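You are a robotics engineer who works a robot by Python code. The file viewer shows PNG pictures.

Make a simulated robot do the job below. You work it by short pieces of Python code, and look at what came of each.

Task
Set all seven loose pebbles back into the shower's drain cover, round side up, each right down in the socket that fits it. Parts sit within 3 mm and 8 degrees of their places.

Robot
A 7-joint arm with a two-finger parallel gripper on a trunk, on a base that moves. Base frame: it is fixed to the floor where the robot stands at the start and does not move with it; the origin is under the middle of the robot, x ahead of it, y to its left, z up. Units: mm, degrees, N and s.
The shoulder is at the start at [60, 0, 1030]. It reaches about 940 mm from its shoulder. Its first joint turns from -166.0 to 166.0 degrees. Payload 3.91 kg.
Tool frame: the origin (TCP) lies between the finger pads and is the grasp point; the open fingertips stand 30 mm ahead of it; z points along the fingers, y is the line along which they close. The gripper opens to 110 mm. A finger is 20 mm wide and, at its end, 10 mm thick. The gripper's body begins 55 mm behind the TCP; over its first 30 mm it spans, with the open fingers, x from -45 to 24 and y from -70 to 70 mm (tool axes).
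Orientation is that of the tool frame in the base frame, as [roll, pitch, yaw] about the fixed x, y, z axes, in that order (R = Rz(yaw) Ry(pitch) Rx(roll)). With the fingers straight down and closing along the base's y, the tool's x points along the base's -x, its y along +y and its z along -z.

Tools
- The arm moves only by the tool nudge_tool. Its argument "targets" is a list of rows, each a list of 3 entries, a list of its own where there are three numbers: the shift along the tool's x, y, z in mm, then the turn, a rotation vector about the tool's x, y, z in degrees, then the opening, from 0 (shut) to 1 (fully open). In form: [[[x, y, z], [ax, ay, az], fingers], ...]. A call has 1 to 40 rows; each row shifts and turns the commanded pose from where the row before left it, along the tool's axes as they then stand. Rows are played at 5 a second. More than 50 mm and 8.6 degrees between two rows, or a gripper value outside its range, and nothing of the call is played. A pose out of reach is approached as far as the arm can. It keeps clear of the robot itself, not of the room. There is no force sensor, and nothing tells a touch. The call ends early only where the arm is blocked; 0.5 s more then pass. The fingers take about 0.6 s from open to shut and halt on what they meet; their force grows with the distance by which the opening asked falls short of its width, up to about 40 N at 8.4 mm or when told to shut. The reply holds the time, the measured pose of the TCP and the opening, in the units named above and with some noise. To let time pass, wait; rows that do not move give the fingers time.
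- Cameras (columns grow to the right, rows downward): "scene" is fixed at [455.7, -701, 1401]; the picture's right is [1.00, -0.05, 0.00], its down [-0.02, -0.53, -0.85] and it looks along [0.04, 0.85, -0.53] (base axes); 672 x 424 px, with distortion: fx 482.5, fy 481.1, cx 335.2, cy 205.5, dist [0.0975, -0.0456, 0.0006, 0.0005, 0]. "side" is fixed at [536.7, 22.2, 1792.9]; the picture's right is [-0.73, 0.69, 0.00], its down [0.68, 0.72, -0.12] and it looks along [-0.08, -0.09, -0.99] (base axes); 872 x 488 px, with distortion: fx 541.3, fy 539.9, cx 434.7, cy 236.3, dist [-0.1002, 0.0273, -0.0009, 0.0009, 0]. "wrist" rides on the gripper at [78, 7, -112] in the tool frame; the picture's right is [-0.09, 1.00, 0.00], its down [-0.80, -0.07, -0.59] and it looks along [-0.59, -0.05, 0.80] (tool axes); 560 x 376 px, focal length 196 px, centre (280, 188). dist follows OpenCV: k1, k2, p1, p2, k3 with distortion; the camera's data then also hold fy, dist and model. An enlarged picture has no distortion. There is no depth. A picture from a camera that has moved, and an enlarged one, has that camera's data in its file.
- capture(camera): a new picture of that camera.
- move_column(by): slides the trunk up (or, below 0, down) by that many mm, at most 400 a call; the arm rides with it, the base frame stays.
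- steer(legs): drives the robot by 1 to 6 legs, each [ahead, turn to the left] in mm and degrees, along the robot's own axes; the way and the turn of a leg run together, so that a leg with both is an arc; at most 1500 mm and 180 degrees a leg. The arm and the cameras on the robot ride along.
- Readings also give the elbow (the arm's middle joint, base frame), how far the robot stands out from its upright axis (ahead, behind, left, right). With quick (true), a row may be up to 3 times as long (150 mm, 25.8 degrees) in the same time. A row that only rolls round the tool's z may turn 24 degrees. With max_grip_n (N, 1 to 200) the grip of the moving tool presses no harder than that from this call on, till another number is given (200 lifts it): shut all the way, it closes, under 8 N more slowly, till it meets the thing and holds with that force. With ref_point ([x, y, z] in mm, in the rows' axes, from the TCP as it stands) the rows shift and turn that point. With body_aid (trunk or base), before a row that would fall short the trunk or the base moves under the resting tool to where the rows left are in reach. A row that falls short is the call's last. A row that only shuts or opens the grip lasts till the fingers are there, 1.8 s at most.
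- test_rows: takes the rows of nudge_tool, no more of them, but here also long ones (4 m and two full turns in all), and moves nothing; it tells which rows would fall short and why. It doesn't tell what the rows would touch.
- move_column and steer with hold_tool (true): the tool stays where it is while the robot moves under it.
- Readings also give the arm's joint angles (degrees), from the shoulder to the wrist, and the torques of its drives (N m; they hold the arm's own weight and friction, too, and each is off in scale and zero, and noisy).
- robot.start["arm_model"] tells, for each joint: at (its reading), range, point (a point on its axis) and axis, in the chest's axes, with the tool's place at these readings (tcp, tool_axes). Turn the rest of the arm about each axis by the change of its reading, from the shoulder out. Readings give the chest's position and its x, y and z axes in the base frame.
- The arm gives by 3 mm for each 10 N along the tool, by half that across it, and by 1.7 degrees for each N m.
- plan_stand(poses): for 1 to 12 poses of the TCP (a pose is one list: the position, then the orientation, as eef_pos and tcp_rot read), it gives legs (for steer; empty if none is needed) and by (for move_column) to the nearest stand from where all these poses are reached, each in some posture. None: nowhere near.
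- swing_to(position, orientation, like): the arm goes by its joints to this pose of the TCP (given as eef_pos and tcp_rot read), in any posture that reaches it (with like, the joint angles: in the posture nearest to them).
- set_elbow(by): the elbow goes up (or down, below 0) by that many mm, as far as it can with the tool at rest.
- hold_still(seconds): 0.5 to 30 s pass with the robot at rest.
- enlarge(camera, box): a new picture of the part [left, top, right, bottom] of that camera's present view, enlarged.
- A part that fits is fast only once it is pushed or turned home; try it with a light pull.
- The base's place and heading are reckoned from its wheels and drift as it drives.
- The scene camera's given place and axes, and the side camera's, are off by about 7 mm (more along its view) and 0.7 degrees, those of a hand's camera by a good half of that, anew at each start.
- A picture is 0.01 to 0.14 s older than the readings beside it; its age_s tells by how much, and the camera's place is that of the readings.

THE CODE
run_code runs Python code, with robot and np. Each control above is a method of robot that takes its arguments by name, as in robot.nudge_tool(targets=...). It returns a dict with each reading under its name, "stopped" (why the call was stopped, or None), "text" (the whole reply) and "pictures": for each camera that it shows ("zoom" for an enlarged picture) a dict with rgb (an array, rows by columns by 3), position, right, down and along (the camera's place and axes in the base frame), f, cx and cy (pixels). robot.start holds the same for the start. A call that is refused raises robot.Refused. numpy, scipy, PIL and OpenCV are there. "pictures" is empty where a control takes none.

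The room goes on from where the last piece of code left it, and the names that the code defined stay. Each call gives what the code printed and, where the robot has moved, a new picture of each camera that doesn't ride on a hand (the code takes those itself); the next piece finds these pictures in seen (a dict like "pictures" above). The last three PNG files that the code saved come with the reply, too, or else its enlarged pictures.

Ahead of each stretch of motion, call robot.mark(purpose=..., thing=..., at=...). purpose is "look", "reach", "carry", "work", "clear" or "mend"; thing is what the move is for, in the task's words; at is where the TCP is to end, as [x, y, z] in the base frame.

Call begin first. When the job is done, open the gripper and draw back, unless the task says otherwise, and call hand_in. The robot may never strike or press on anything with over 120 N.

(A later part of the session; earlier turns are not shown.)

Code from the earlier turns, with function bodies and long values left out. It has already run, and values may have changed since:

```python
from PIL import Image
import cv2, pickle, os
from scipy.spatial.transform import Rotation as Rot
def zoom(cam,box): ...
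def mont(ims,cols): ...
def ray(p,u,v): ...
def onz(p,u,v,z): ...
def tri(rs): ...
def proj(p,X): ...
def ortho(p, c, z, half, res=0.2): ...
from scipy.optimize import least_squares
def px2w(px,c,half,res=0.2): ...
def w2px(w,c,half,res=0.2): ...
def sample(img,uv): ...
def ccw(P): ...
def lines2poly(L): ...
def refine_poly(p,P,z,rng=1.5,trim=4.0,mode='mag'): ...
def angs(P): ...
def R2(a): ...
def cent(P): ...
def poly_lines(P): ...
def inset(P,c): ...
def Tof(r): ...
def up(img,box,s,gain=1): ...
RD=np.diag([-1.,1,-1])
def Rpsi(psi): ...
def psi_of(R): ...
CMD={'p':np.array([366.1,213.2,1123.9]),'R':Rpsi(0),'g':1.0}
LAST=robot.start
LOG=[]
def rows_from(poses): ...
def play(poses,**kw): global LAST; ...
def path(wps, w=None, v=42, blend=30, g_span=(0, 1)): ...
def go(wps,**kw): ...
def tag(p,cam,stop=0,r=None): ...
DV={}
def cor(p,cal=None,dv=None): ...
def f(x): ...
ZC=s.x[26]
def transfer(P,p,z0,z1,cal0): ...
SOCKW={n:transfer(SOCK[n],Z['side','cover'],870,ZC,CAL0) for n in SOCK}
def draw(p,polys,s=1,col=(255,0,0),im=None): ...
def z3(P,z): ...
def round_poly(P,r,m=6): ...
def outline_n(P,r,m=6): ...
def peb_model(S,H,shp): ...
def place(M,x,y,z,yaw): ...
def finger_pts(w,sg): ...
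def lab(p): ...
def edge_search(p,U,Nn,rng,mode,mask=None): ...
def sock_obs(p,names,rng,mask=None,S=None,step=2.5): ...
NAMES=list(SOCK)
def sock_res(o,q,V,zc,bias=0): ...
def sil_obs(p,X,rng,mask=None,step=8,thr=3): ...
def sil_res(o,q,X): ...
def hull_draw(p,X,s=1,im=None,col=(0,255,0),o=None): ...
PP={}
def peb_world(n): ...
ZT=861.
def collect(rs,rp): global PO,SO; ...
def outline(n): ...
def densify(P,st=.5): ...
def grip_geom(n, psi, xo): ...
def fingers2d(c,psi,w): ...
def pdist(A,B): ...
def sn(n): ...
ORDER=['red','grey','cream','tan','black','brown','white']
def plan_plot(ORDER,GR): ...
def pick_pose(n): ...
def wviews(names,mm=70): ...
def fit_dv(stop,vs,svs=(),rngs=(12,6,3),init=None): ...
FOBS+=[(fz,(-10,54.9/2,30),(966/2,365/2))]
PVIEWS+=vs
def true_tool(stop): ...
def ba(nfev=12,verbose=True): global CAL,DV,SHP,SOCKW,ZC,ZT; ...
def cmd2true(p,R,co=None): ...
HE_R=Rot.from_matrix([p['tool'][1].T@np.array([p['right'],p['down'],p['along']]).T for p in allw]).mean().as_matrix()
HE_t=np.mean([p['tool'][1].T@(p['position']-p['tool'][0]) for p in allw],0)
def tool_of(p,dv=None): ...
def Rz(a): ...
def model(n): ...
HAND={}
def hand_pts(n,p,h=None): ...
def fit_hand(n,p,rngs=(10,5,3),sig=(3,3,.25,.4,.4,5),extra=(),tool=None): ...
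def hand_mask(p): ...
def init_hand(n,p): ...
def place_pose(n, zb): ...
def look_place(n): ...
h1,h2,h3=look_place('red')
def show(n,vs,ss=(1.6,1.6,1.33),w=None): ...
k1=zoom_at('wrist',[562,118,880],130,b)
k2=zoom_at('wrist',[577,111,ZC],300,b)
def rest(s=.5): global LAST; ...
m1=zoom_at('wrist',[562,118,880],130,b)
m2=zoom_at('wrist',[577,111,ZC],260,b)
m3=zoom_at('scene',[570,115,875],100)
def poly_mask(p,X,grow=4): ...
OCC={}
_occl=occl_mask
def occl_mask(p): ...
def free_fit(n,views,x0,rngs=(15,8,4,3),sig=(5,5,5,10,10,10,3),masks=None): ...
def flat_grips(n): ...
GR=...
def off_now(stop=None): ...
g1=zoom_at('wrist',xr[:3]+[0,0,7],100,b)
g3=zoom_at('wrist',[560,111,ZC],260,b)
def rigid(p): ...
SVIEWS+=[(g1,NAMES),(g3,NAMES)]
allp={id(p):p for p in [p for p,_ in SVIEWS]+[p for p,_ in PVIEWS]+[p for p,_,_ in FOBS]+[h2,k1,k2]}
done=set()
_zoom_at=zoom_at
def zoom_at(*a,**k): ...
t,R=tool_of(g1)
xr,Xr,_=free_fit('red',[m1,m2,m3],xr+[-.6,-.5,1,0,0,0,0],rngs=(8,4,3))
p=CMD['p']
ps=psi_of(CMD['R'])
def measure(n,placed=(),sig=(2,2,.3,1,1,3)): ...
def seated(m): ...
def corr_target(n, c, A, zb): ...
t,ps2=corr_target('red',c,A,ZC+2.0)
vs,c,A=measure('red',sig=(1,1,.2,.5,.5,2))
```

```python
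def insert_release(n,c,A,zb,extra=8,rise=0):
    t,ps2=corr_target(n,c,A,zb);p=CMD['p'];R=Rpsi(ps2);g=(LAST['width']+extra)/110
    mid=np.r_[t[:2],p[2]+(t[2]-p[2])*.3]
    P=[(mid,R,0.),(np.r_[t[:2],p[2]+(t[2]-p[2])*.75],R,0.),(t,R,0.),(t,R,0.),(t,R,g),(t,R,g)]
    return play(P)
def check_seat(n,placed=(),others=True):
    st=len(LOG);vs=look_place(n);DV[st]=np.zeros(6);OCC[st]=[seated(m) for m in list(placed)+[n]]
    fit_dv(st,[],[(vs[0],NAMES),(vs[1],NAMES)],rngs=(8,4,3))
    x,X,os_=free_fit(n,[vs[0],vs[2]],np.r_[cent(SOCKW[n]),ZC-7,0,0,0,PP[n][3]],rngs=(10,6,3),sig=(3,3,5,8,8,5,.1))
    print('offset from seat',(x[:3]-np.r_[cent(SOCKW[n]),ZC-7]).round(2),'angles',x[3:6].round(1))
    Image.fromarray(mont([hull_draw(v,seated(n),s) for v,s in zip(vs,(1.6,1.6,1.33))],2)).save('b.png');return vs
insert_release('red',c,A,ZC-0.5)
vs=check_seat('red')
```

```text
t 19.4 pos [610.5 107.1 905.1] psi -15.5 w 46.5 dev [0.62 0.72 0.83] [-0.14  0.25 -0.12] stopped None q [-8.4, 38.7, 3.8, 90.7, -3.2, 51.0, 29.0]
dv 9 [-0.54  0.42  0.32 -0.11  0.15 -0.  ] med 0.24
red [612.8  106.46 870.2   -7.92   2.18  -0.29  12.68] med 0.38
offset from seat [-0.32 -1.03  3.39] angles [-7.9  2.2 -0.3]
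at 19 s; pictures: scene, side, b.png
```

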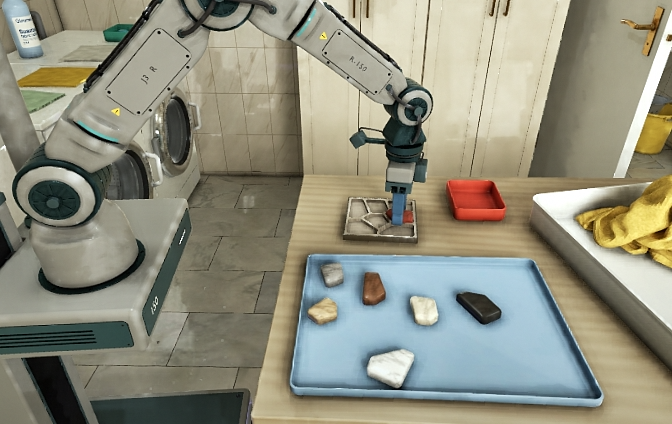

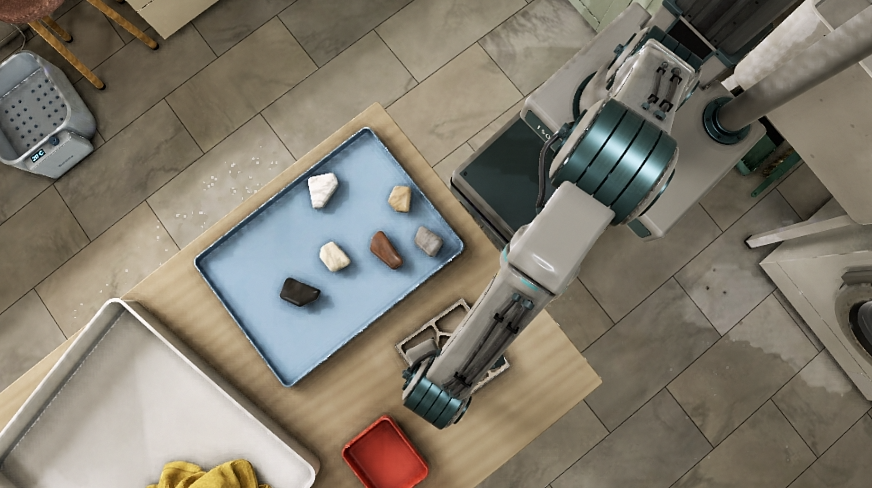

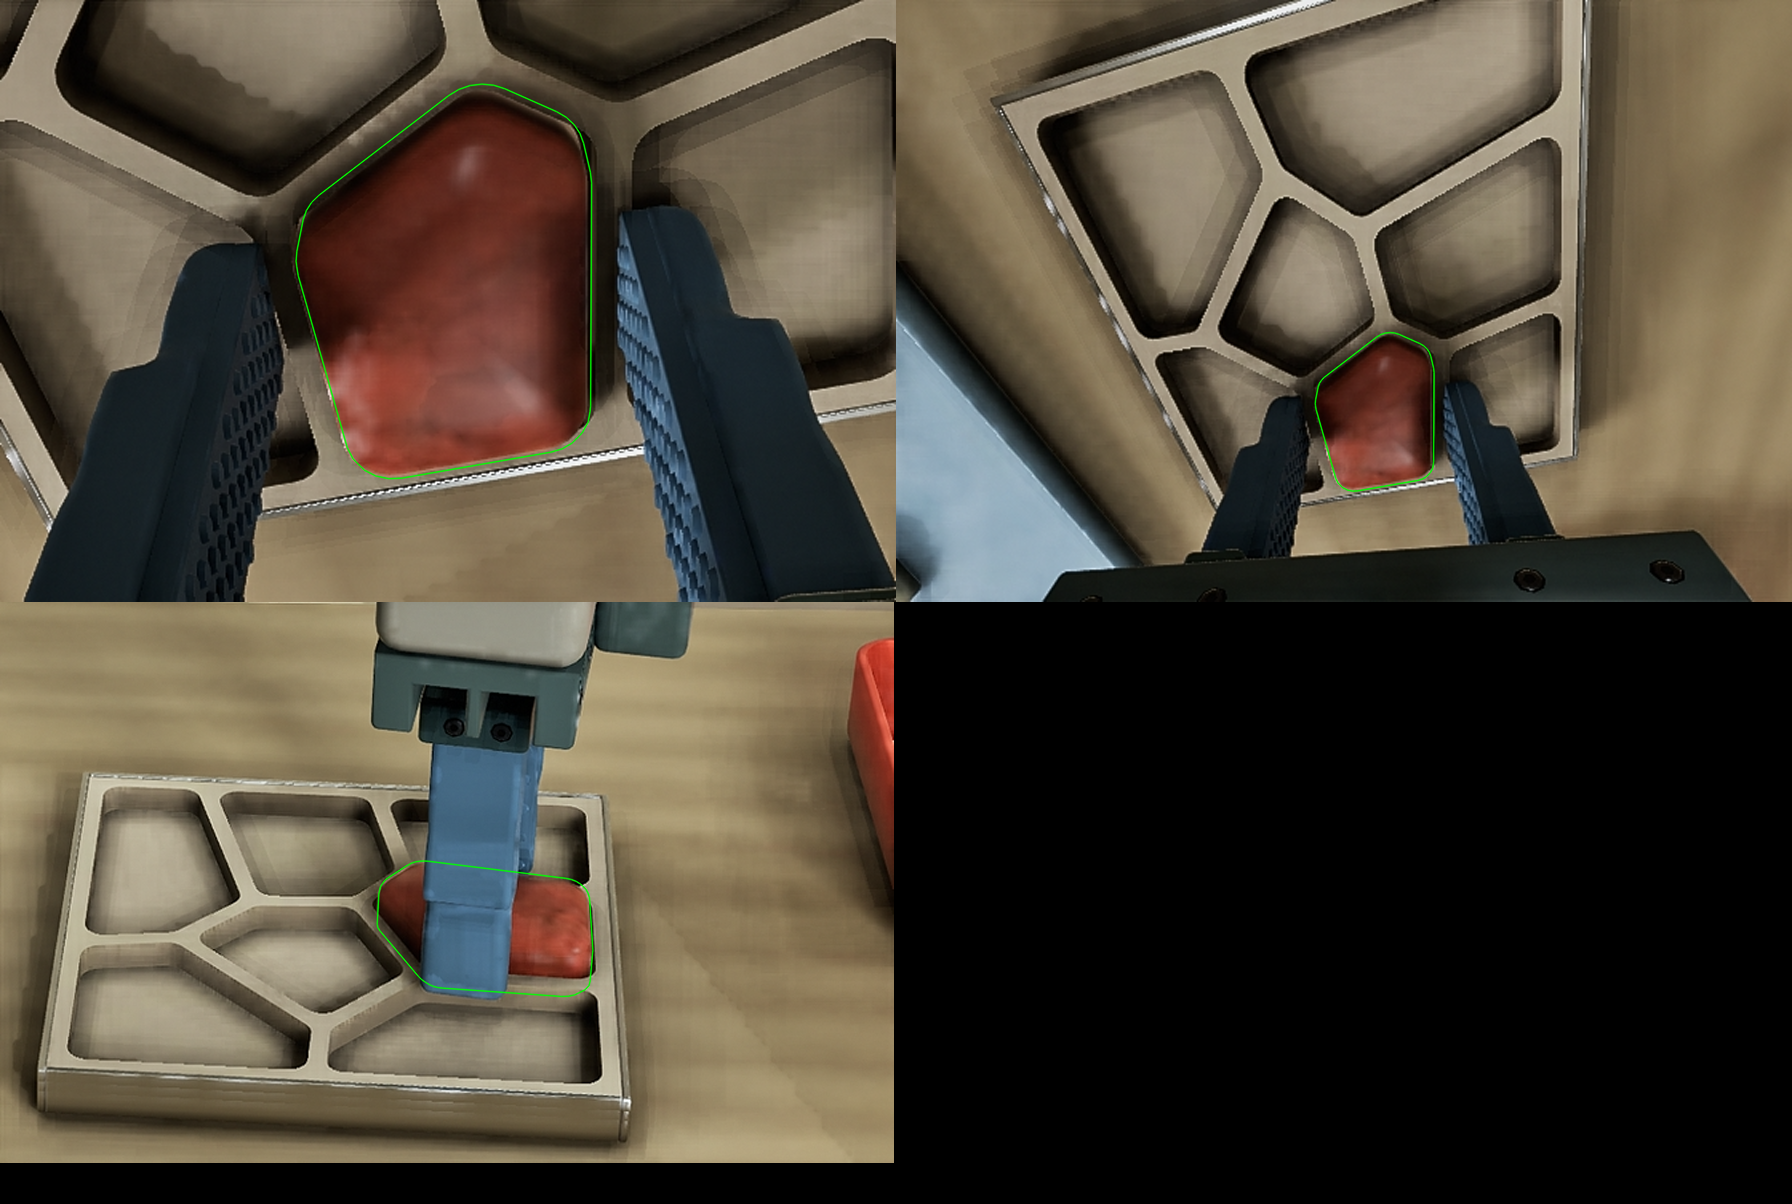

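```python
from scipy.spatial import cKDTree
def seat_fit(n,views,placed=(),verbose=True):
    x0=np.r_[cent(SOCKW[n]),ZC-7,0,0,0];x=x0.copy();M=model(n);up_=M[:,2]>9
    X=lambda x:M@Rot.from_euler('xyz',x[3:6],degrees=True).as_matrix().T+x[:3]
    for rng in(10,6,3):
        os_=[]
        for v in views:
            o=sil_obs(v,X(x),rng,_occl(v) if v['cam']!='wrist' else None,step=4);q=cor(v);uv=proj(q,X(x))
            k=(uv@o['N'].T).argmax(0);sup=(uv@o['N'].T).max(0)-(uv[~up_]@o['N'].T).max(0)
            g=up_[k]&(sup>.02*q['f']/np.linalg.norm(x[:3]-q['position'])*25);os_.append(dict(p=v,E=o['E'][g],N=o['N'][g]))
        s=least_squares(lambda y:np.concatenate([(sil_res(o,cor(o['p']),X(y))+.5)*.5 for o in os_]+[(y-x0)/[.6,.6,5,5,5,1.5]]),x,loss='cauchy',f_scale=max(.6,rng/6));x=s.x
    print(n,'offset from seat',(x-x0).round(2),'n',[len(o['E']) for o in os_]);return x,X(x),os_
seat_fit('red',[vs[0],vs[2]])
TIP=31.2
plan_plot(ORDER,GR)
```

```text
red offset from seat [ 0.57 -0.19  1.28 -0.68 -5.37  0.49] n [111, 22]
red w 39.1 contacts x -14.9 -10.0 clear (99, '') pick [ 619.7 -244.4] -46.3 place [608.  107.7] -16.6
grey w 48.0 contacts x -7.3 -14.3 clear (np.float64(11.7), 'red') pick [468.  -60.8] 24.9 place [621.4 154.2] -86
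cream w 49.0 contacts x -13.0 -5.5 clear (np.float64(11.6), 'red') pick [ 605.9 -150.9] -15.7 place [568.7 149.8] -8
tan w 45.0 contacts x -9.3 -10.2 clear (np.float64(5.5), 'cream') pick [ 454.6 -144. ] -47.7 place [563.2  97.3] 38.6
black w 63.2 contacts x -11.5 -11.2 clear (np.float64(3.6), 'tan') pick [ 687.4 -146.7] 24.0 place [598.8  54.9] 81
brown w 69.7 contacts x -4.0 -1.0 clear (np.float64(4.1), 'tan') pick [531.8 -95.8] 1.3 place [526.6 145.5] 1.4
white w 50.5 contacts x -4.6 7.9 clear (np.float64(-1.2), 'brown') pick [ 540.6 -253.3] 59.1 place [529.6  78.9] -8.1
at 19 s; pictures: a.png, b.png
```

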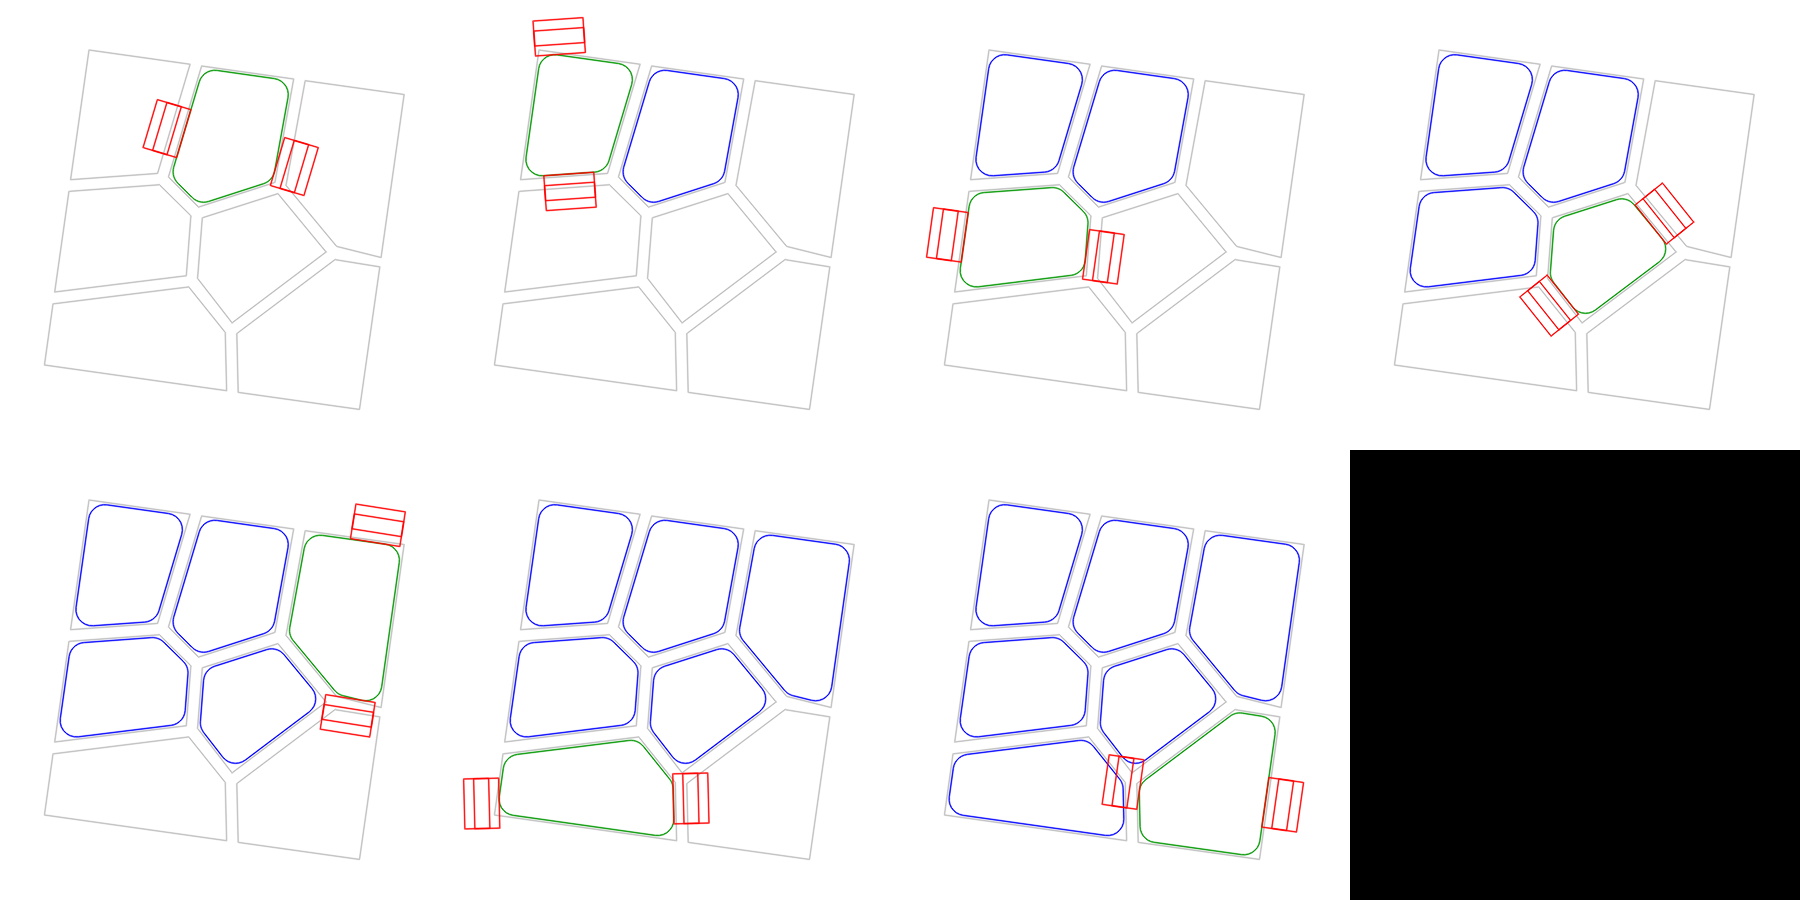

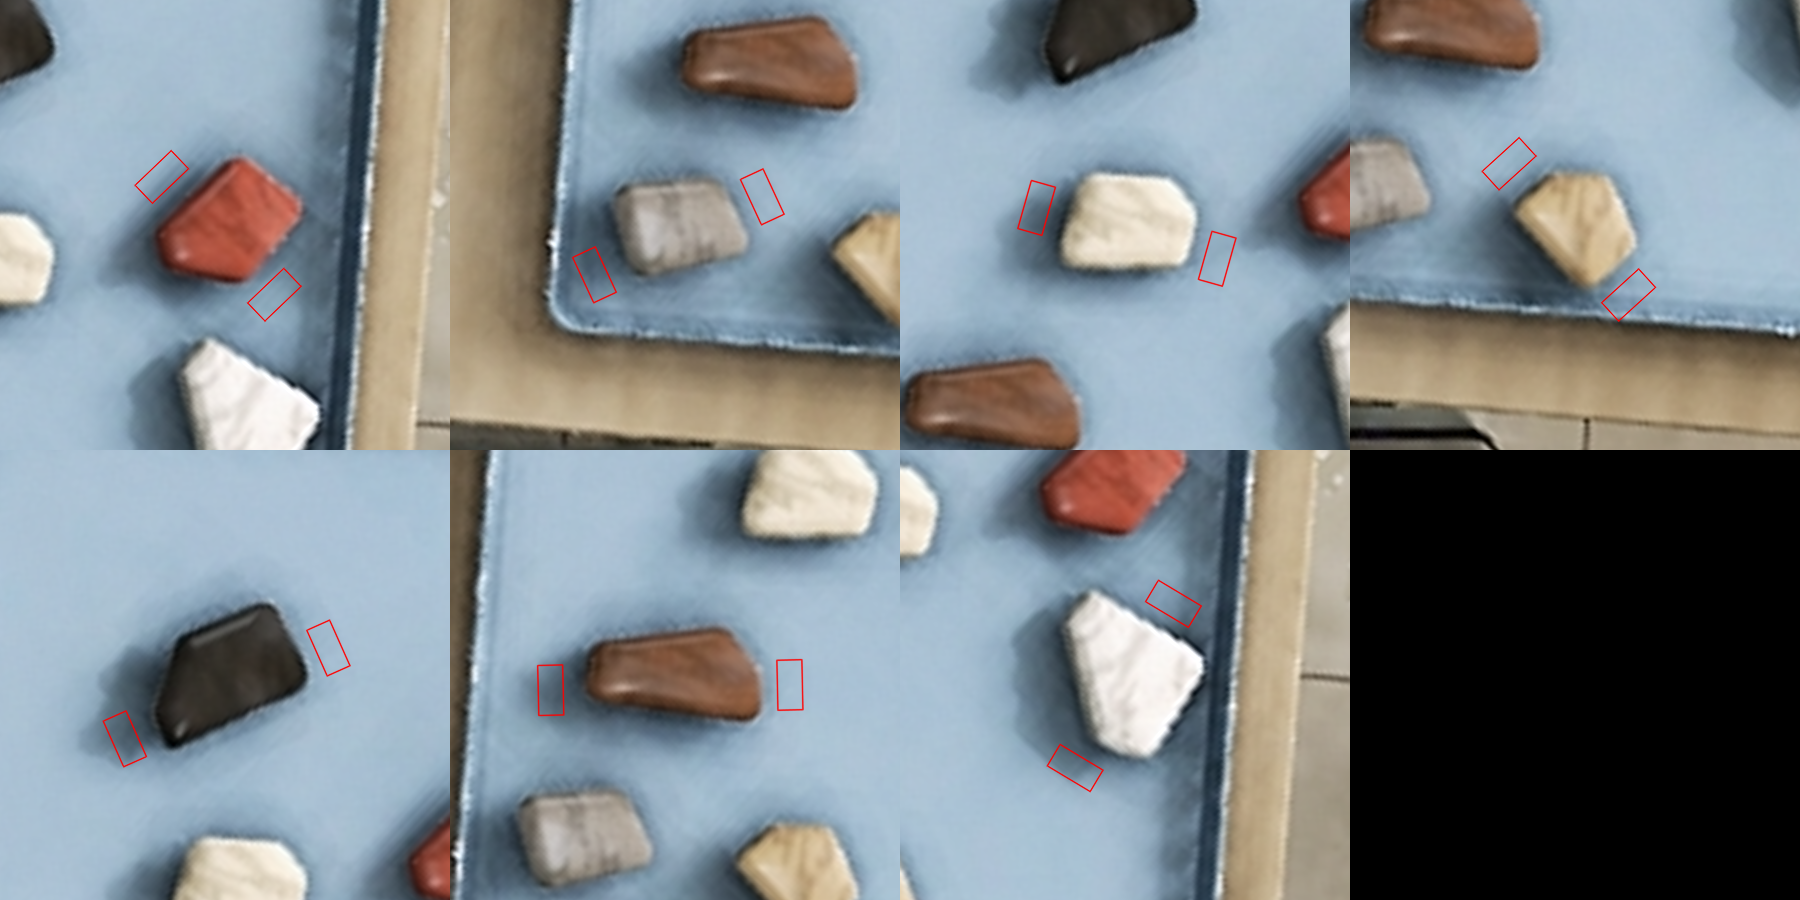

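View /workdir/runs/start0/b.png

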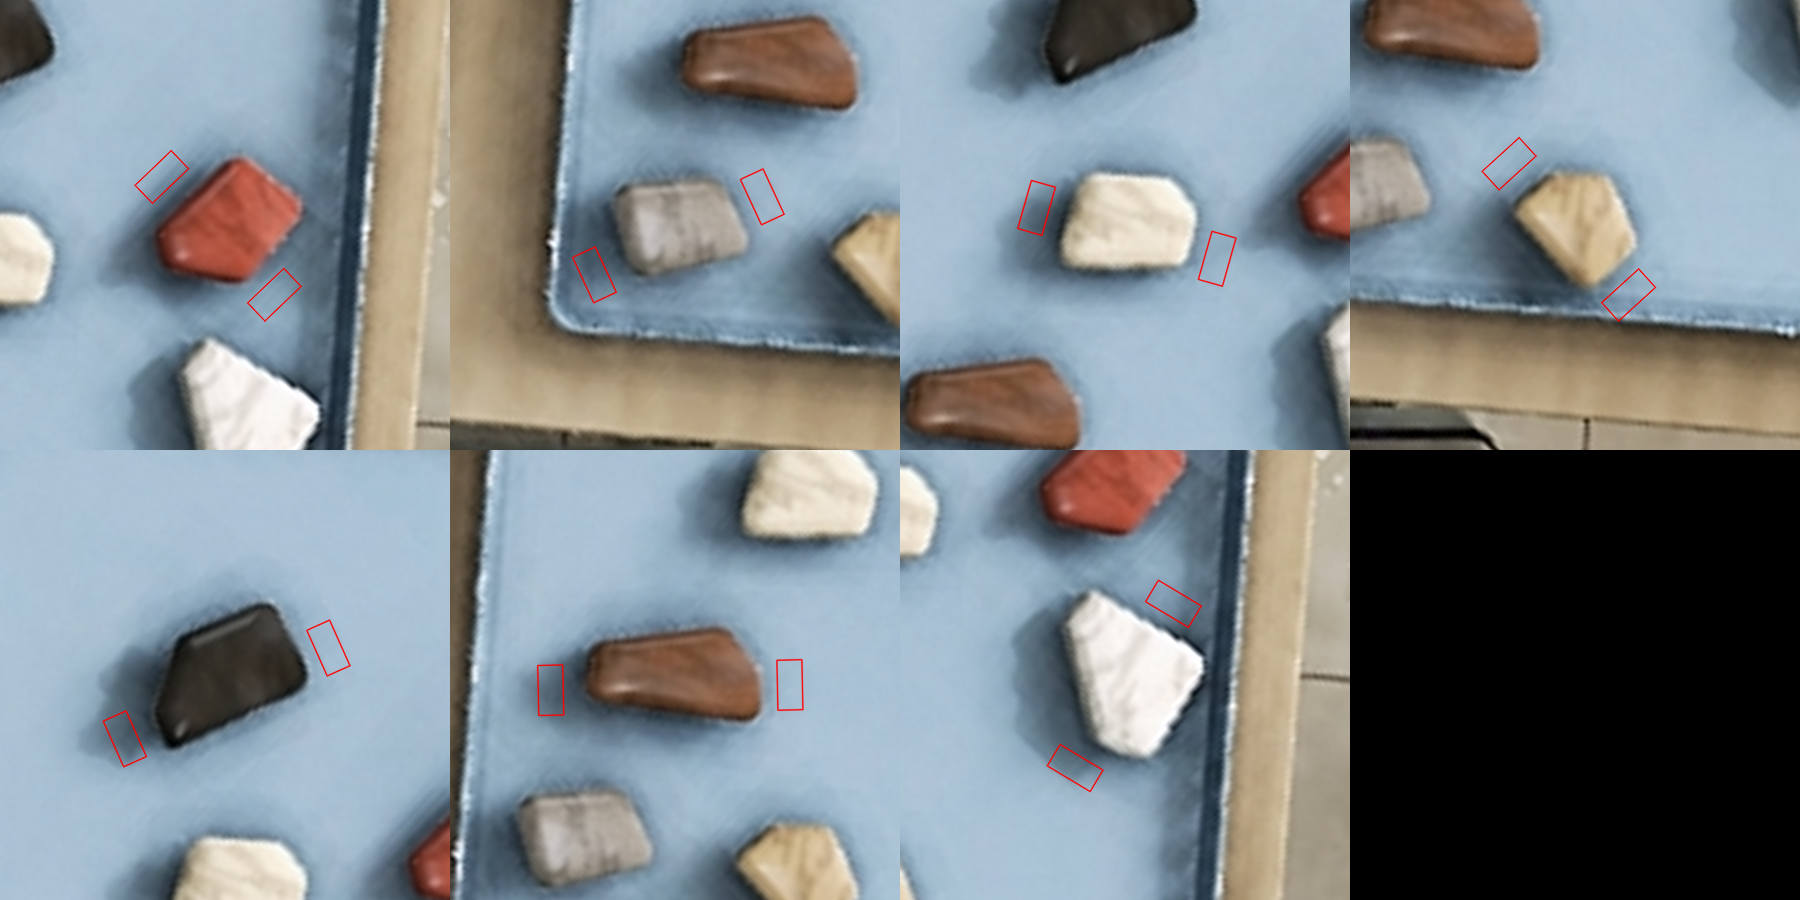

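```python
def path2(wps,w=None,v=44,blend=30,g_span=(.15,.6),v0=9,v1=5):
    P=[np.r_[CMD['p'],psi_of(CMD['R'])]]+[np.array(x,float) for x in wps];pts=[P[0]]
    for i in range(1,len(P)-1):
        a,b,c=P[i-1],P[i],P[i+1];la,lc=np.linalg.norm((a-b)[:3]),np.linalg.norm((c-b)[:3])
        A=b+(a-b)*min(.55 if i==1 else .5,blend/la);C=b+(c-b)*min(.55 if i==len(P)-2 else .5,blend/lc)
        pts+=[(1-t)**2*A+2*t*(1-t)*b+t*t*C for t in np.linspace(0,1,12)]
    pts=np.array(pts+[P[-1]]);L=np.r_[0,np.cumsum(np.linalg.norm(np.diff(pts,axis=0)[:,:3],axis=1)+1e-9)]
    l=np.linspace(0,L[-1],800);pts=np.stack([np.interp(l,L,pts[:,j]) for j in range(4)],1);d=np.diff(pts,axis=0);lm=(l[1:]+l[:-1])/2
    vl=np.minimum(v,np.minimum(np.sqrt(v0**2+2*13*lm),np.sqrt(v1**2+2*8*(L[-1]-lm))))
    s=np.r_[0,np.cumsum(np.maximum(np.diff(l)/vl,np.abs(d[:,3])/8.3))];N=int(np.ceil(s[-1]));g0=CMD['g'];g1=g0 if w is None else w/110;out=[]
    for x in np.arange(1,N+1)/N*s[-1]:
        q=np.array([np.interp(x,s,pts[:,j]) for j in range(4)]);f=np.clip((x/s[-1]-g_span[0])/(g_span[1]-g_span[0]),0,1)
        out.append((q[:3],Rpsi(q[3]),g0+(g1-g0)*f))
    return out
def true2cmd(p):
    p=np.array(p,float);return p-(cmd2true(p,RD)[0]-p)
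def fetch(n,extra=14,tipup=3.5,close=True,zhi=948,shift=(0,0)):
    c,ps,w=pick_pose(n);tgt=true2cmd(np.r_[c+shift,ZT+TIP+tipup]);p=CMD['p'];p0=psi_of(CMD['R'])
    robot.mark(purpose='reach',thing=n+' pebble',at=[float(x) for x in tgt])
    P=path2([(p[0],p[1],zhi,p0),(tgt[0],tgt[1],zhi,ps),(*tgt,ps)],w=w+extra)
    if close:P+=[(tgt,Rpsi(ps),P[-1][2]),(tgt,Rpsi(ps),0.)]
    print(n,'target',tgt.round(1),round(ps,1),'w',round(w,1),'rows',len(P));return play(P,max_grip_n=20)
def after_grip(n,others):
    st=len(LOG);b,vs=wviews(others);g1=zoom_at('wrist',np.r_[PP[n][:2],ZT+7],125,b);g2=zoom_at('scene',np.r_[PP[n][:2],ZT+7],100);DV[st]=np.zeros(6)
    if vs:fit_dv(st,vs,rngs=(10,5,3))
    print('others seen',[m for _,m in vs]);init_hand(n,g1);fit_hand(n,g1,rngs=(16,8,4,3),sig=(3,3,.4,.2,.2,5))
    X=hand_pts(n,g1);Image.fromarray(mont([hull_draw(g1,X,1.5),hull_draw(g2,X,1.33)],2)).save('a.png');return g1,g2
def scene_check(names,fn='c.png'):
    v=zoom_at('scene',[575,111,ZC+3],100);im=cv2.resize(v['rgb'],None,fx=2.4,fy=2.4,interpolation=cv2.INTER_CUBIC);raw=im.copy()
    for m in names:hull_draw(v,seated(m),2.4,im)
    Image.fromarray(mont([raw[150:880,200:1450],im[150:880,200:1450]],1)).save(fn);return v
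fetch('grey')
g1,g2=after_grip('grey',['cream','tan','black','brown','white'])
v=scene_check(['red']);seat_fit('red',[v,vs[0]]);
```

```text
grey target [468.1 -61.  897.8] 24.9 w 48.0 rows 12
t 22.9 pos [467.6 -60.  898. ] psi 25.1 w 47.3 dev [-0.53  0.97  0.22] [ 0.22 -0.23  0.17] stopped None q [16.8, 22.5, 9.8, 122.5, -6.2, 35.3, -27.7]
dv 10 [ 0.01  0.59  0.57 -0.   -0.07 -0.05] med 0.24
others seen ['tan', 'brown', 'white']
hand grey change [-0.03  1.1  -0.51 -0.   -0.01 -0.09] pos [-4.1  -0.95 34.67] tilt [-0.34  0.06] n [110] med 0.19
red offset from seat [ 0.55 -1.    1.16 -4.27  0.7  -0.19] n [53, 107]
at 23 s; pictures: scene, side, a.png, c.png
```

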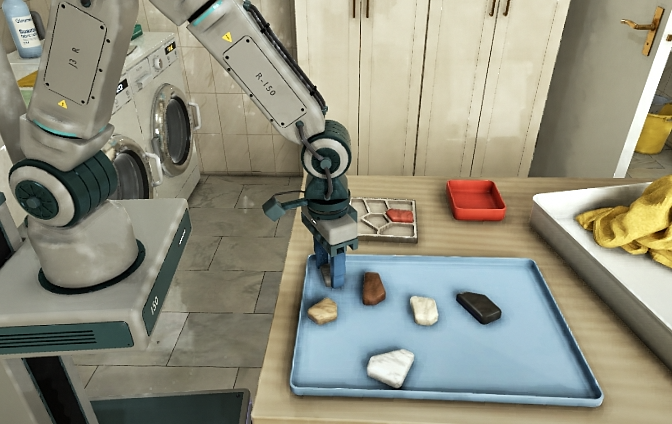

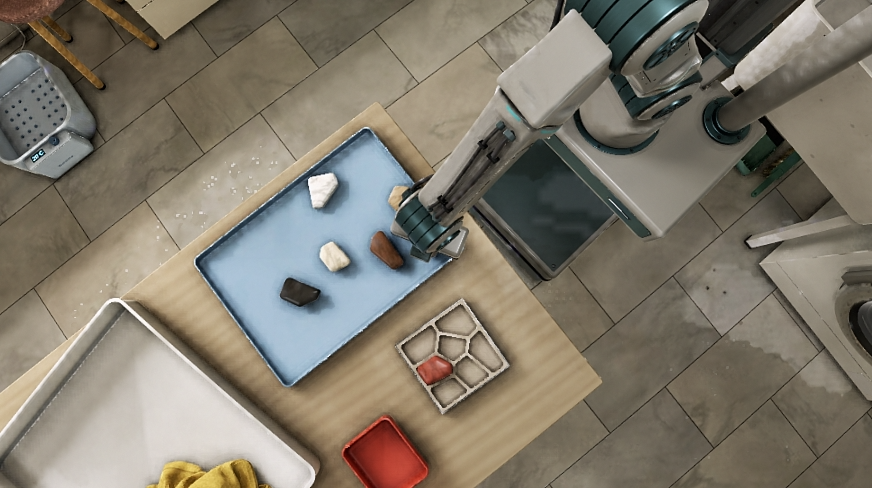

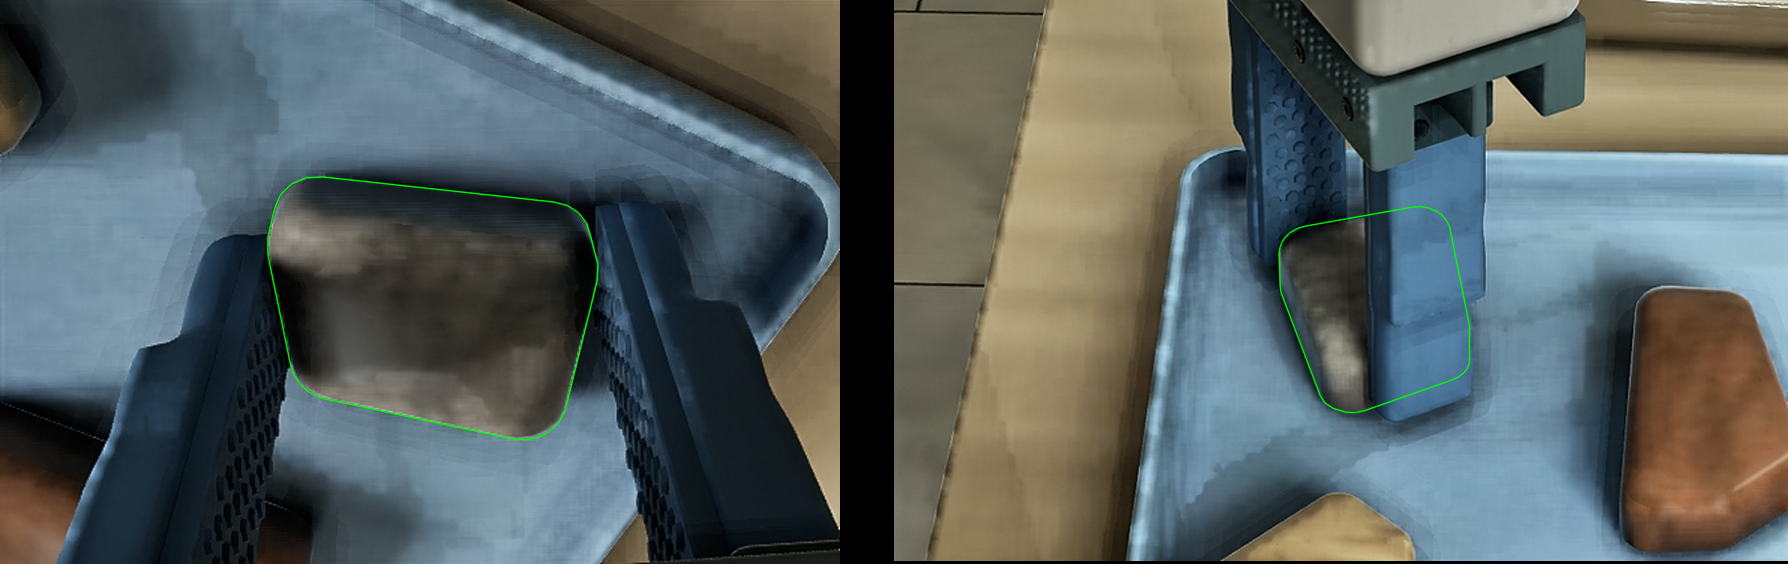

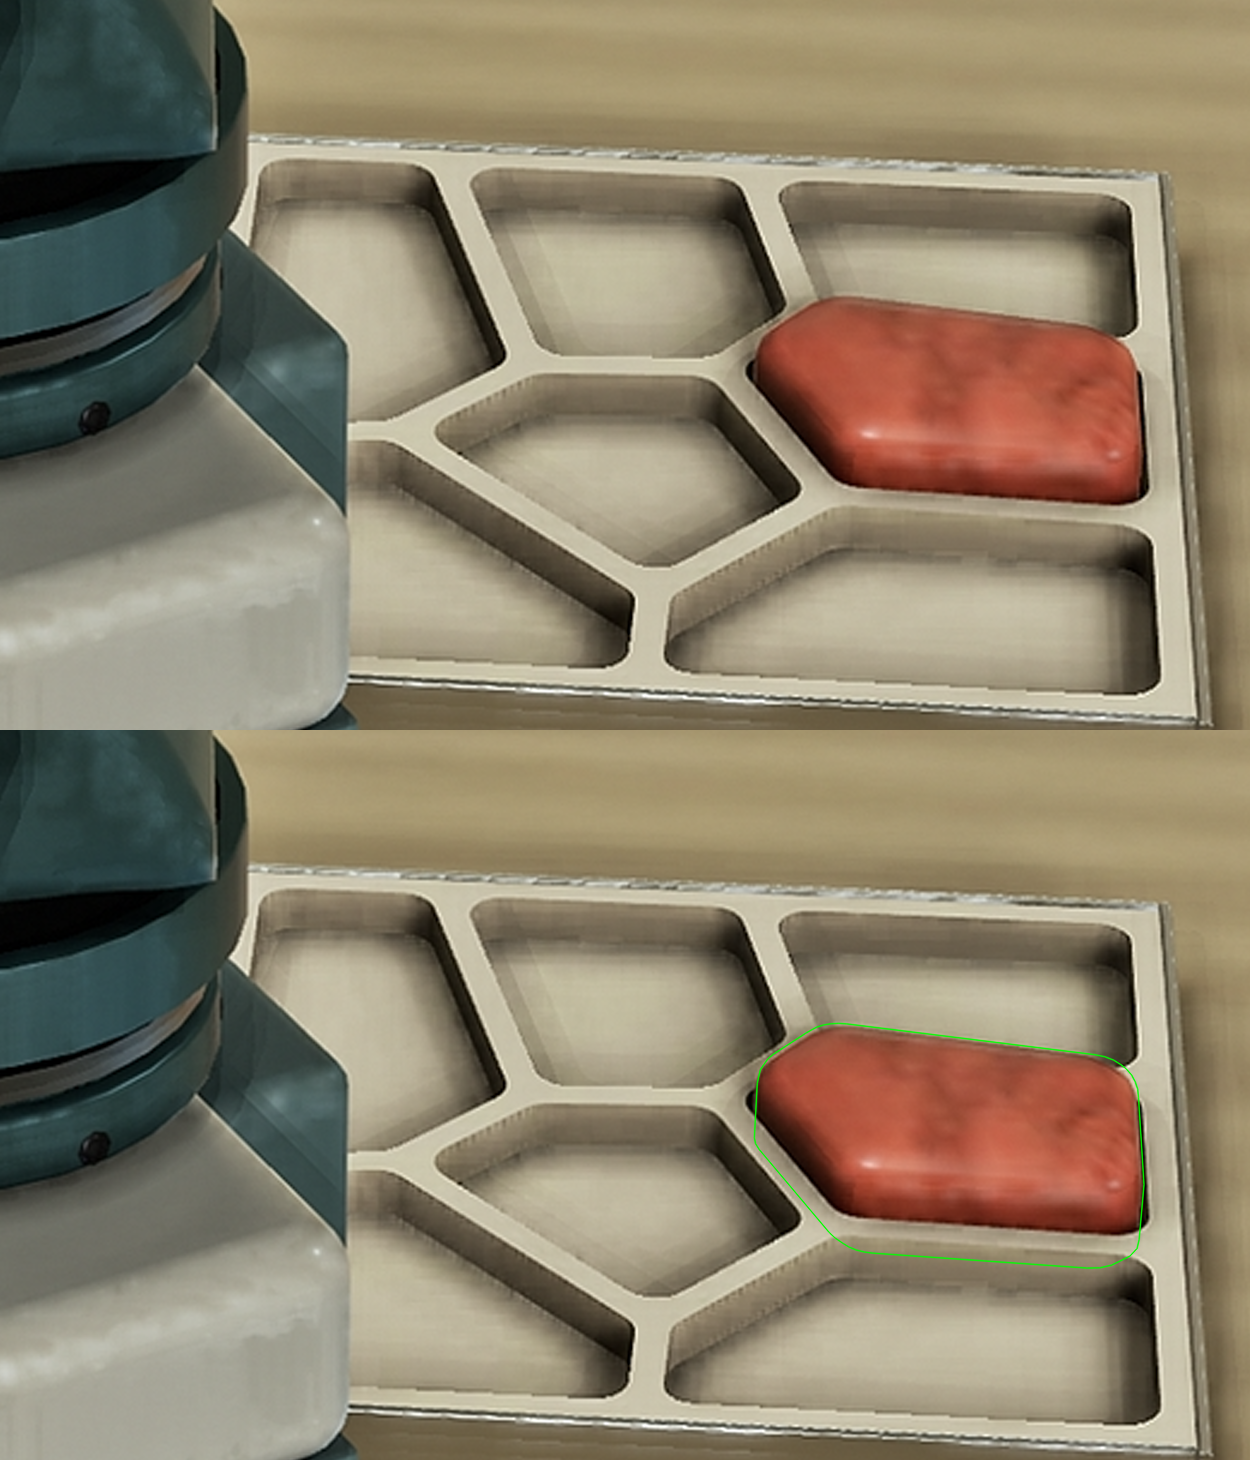

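```python
def carry(n,hover=4.,zhi=950,adj=(0,-.7,0)):
    t,ps2=place_pose(n,ZC+hover);t=true2cmd(t)+adj;p=CMD['p'];ps=psi_of(CMD['R'])
    ps2=GR[n][0]+(ps2-GR[n][0]+180)%360-180
    robot.mark(purpose='carry',thing=n+' pebble',at=[float(t[0]),float(t[1]),float(ZC+TIP+.7)])
    P=path2([(p[0],p[1],zhi,ps),(t[0],t[1],zhi,ps2),(*t,ps2)],v=40,blend=26);print('to',t.round(1),round(ps2,1),len(P));return play(P)
carry('grey')
PLACED=['red']
vs,c,A=measure('grey',PLACED)
```

```text
to [622.  152.7 912.5] -86.0 18
t 26.9 pos [622.9 154.  911.6] psi -86.0 w 47.3 dev [ 0.85  1.29 -0.93] [ 0.31 -0.08 -0.01] stopped None q [-21.8, 41.3, -10.2, 85.0, 8.5, 54.3, 95.0]
dv 11 [ 0.07 -0.26  1.22 -0.22  0.08 -0.03] med 0.01
hand grey change [ 0.27  0.12 -0.57 -0.05  0.2   0.15] pos [-3.83 -0.83 34.09] tilt [-0.55 -0.  ] n [144] med 0.11
pebble vs socket: xy [1.43 0.23] above rim 4.92 yaw 0.05 tilt [-0.05 -0.52]
at 27 s; pictures: scene, side, b.png
```

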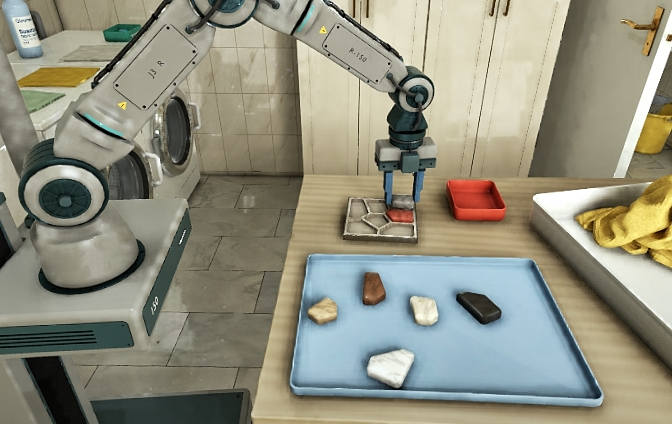

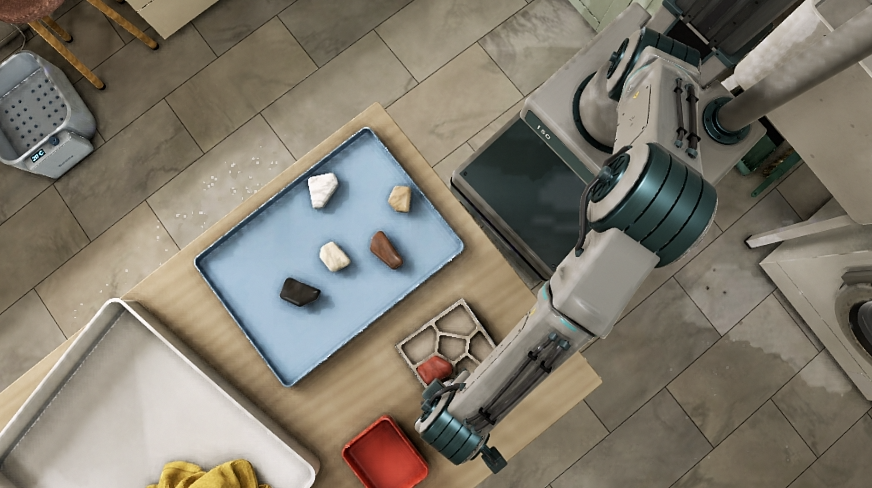

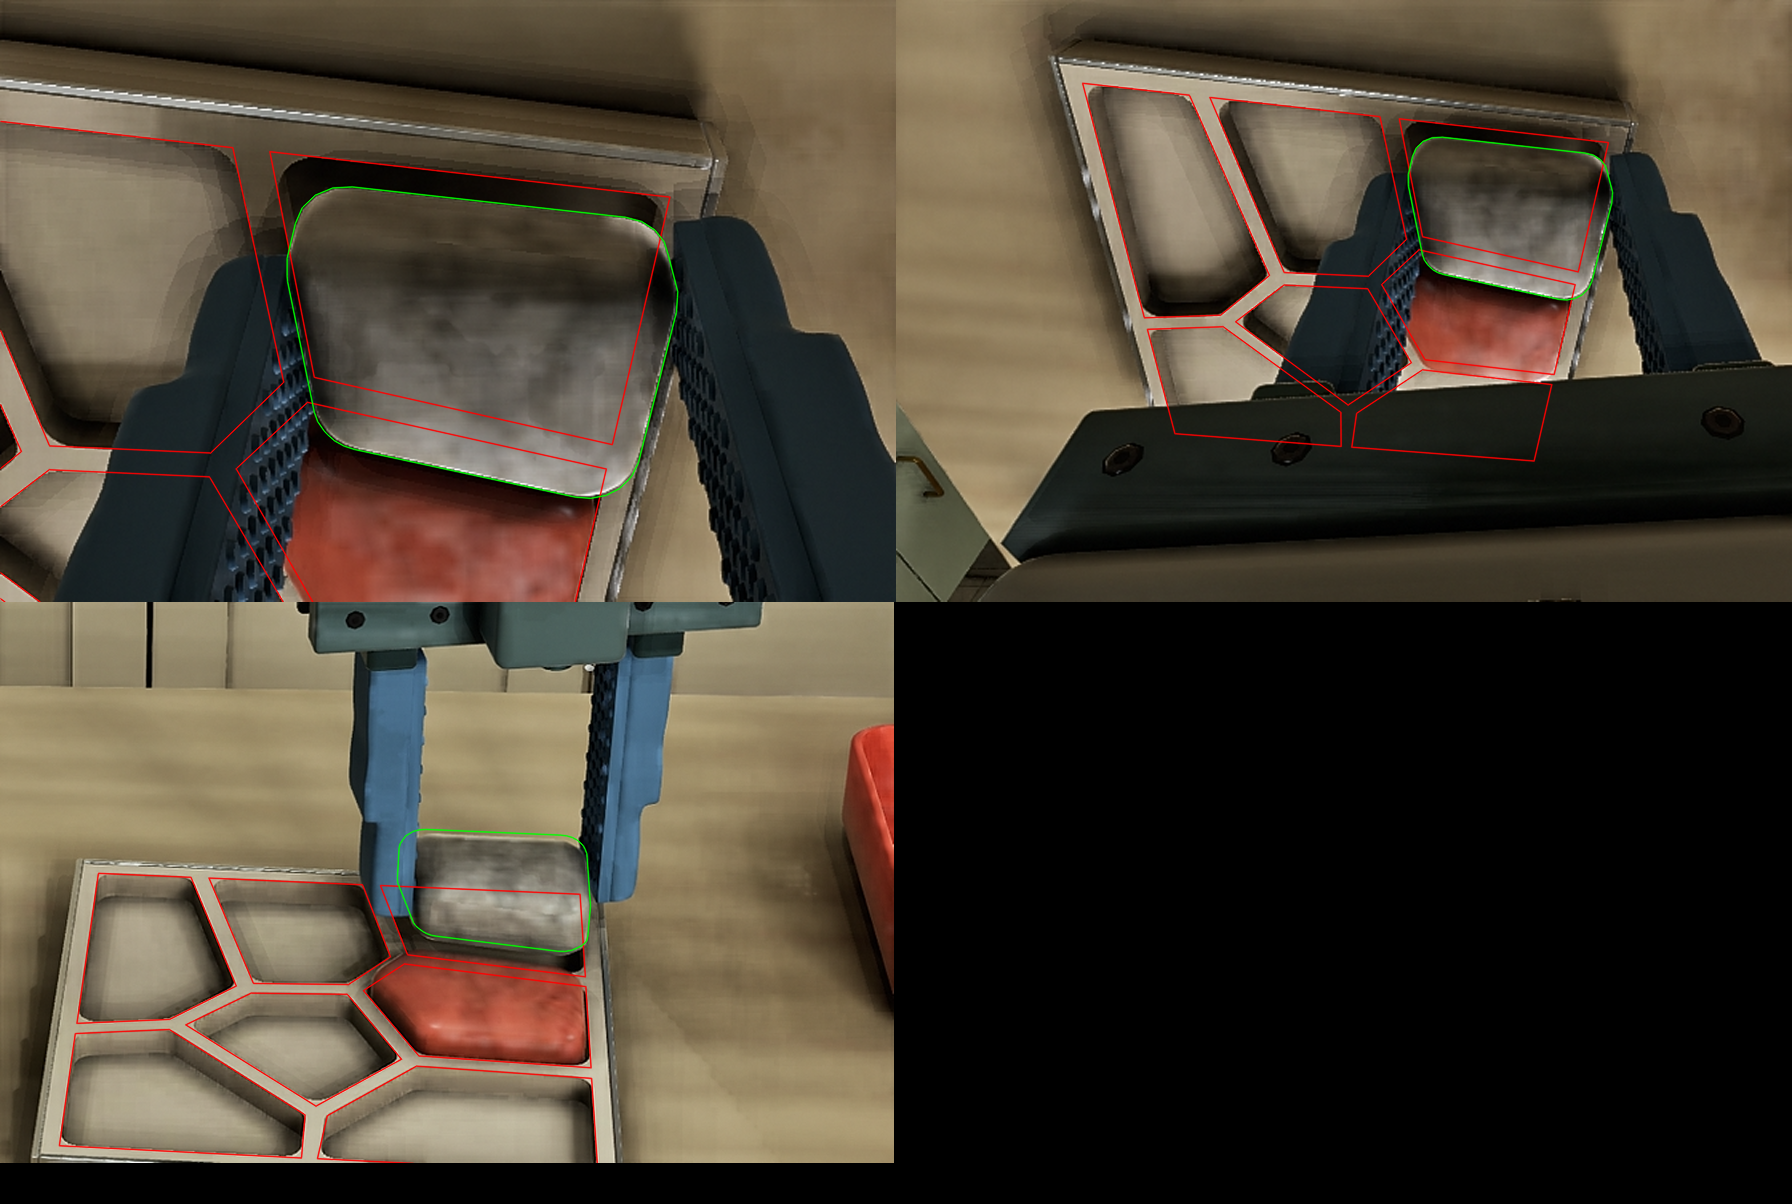

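```python
HZ={'grey':35.1}
def remeasure(n,vs):
    ht,hR=HAND[n];d=HZ[n]-ht[2];HAND[n]=(ht+d*(ht-HE_t)/(ht-HE_t)[2],hR)
    fit_hand(n,vs[0],sig=(2,2,.08,.3,.3,3),extra=[vs[2]],rngs=(6,4,3))
    t,R=tool_of(vs[0]);ht,hR=HAND[n];c=t+R@ht;A=R@hR
    print('pebble vs socket: xy',(c[:2]-cent(SOCKW[n])).round(2),'above rim',(c[2]-ZC).round(2),'yaw',np.degrees(np.arctan2(A[1,0],A[0,0])).round(2),'tilt',np.degrees(A[:2,2]).round(2))
    return c,A
c,A=remeasure('grey',vs)
zb=ZC+.8-(HAND['grey'][0][2]-TIP);print(zb-ZC)
insert_release('grey',c,A,zb)
def look_seat(n,placed):
    st=len(LOG);vs=look_place(n);DV[st]=np.zeros(6);OCC[st]=[seated(m) for m in list(placed)+[n]]
    fit_dv(st,[],[(vs[0],NAMES),(vs[1],NAMES)],rngs=(8,4,3));seat_fit(n,[vs[0],vs[2]])
    Image.fromarray(mont([hull_draw(vs[0],seated(n),1.6),hull_draw(vs[2],seated(n),2.2)[160:762,250:1250]],2)).save('b.png');return vs
vs=look_seat('grey',PLACED)
```

```text
hand grey change [-0.27 -0.02  0.15  0.04 -1.45 -0.12] pos [-4.66 -0.91 35.25] tilt [0.9  0.04] n [141, 61] med 0.25
pebble vs socket: xy [ 1.41 -0.61] above rim 3.76 yaw 0.17 tilt [-0.12  0.93]
-3.254670531552506
t 28.4 pos [621.5 154.4 904.5] psi -86.2 w 55.2 dev [ 0.85  1.08 -1.02] [ 0.   -0.   -0.04] stopped None q [-22.2, 41.7, -10.3, 85.6, 8.5, 53.4, 95.5]
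dv 12 [-0.48  0.35  1.37 -0.17 -0.01 -0.04] med 0.03
grey offset from seat [-0.59  0.58  0.17  1.22  0.04 -0.41] n [100, 39]
at 28 s; pictures: scene, side, b.png
```

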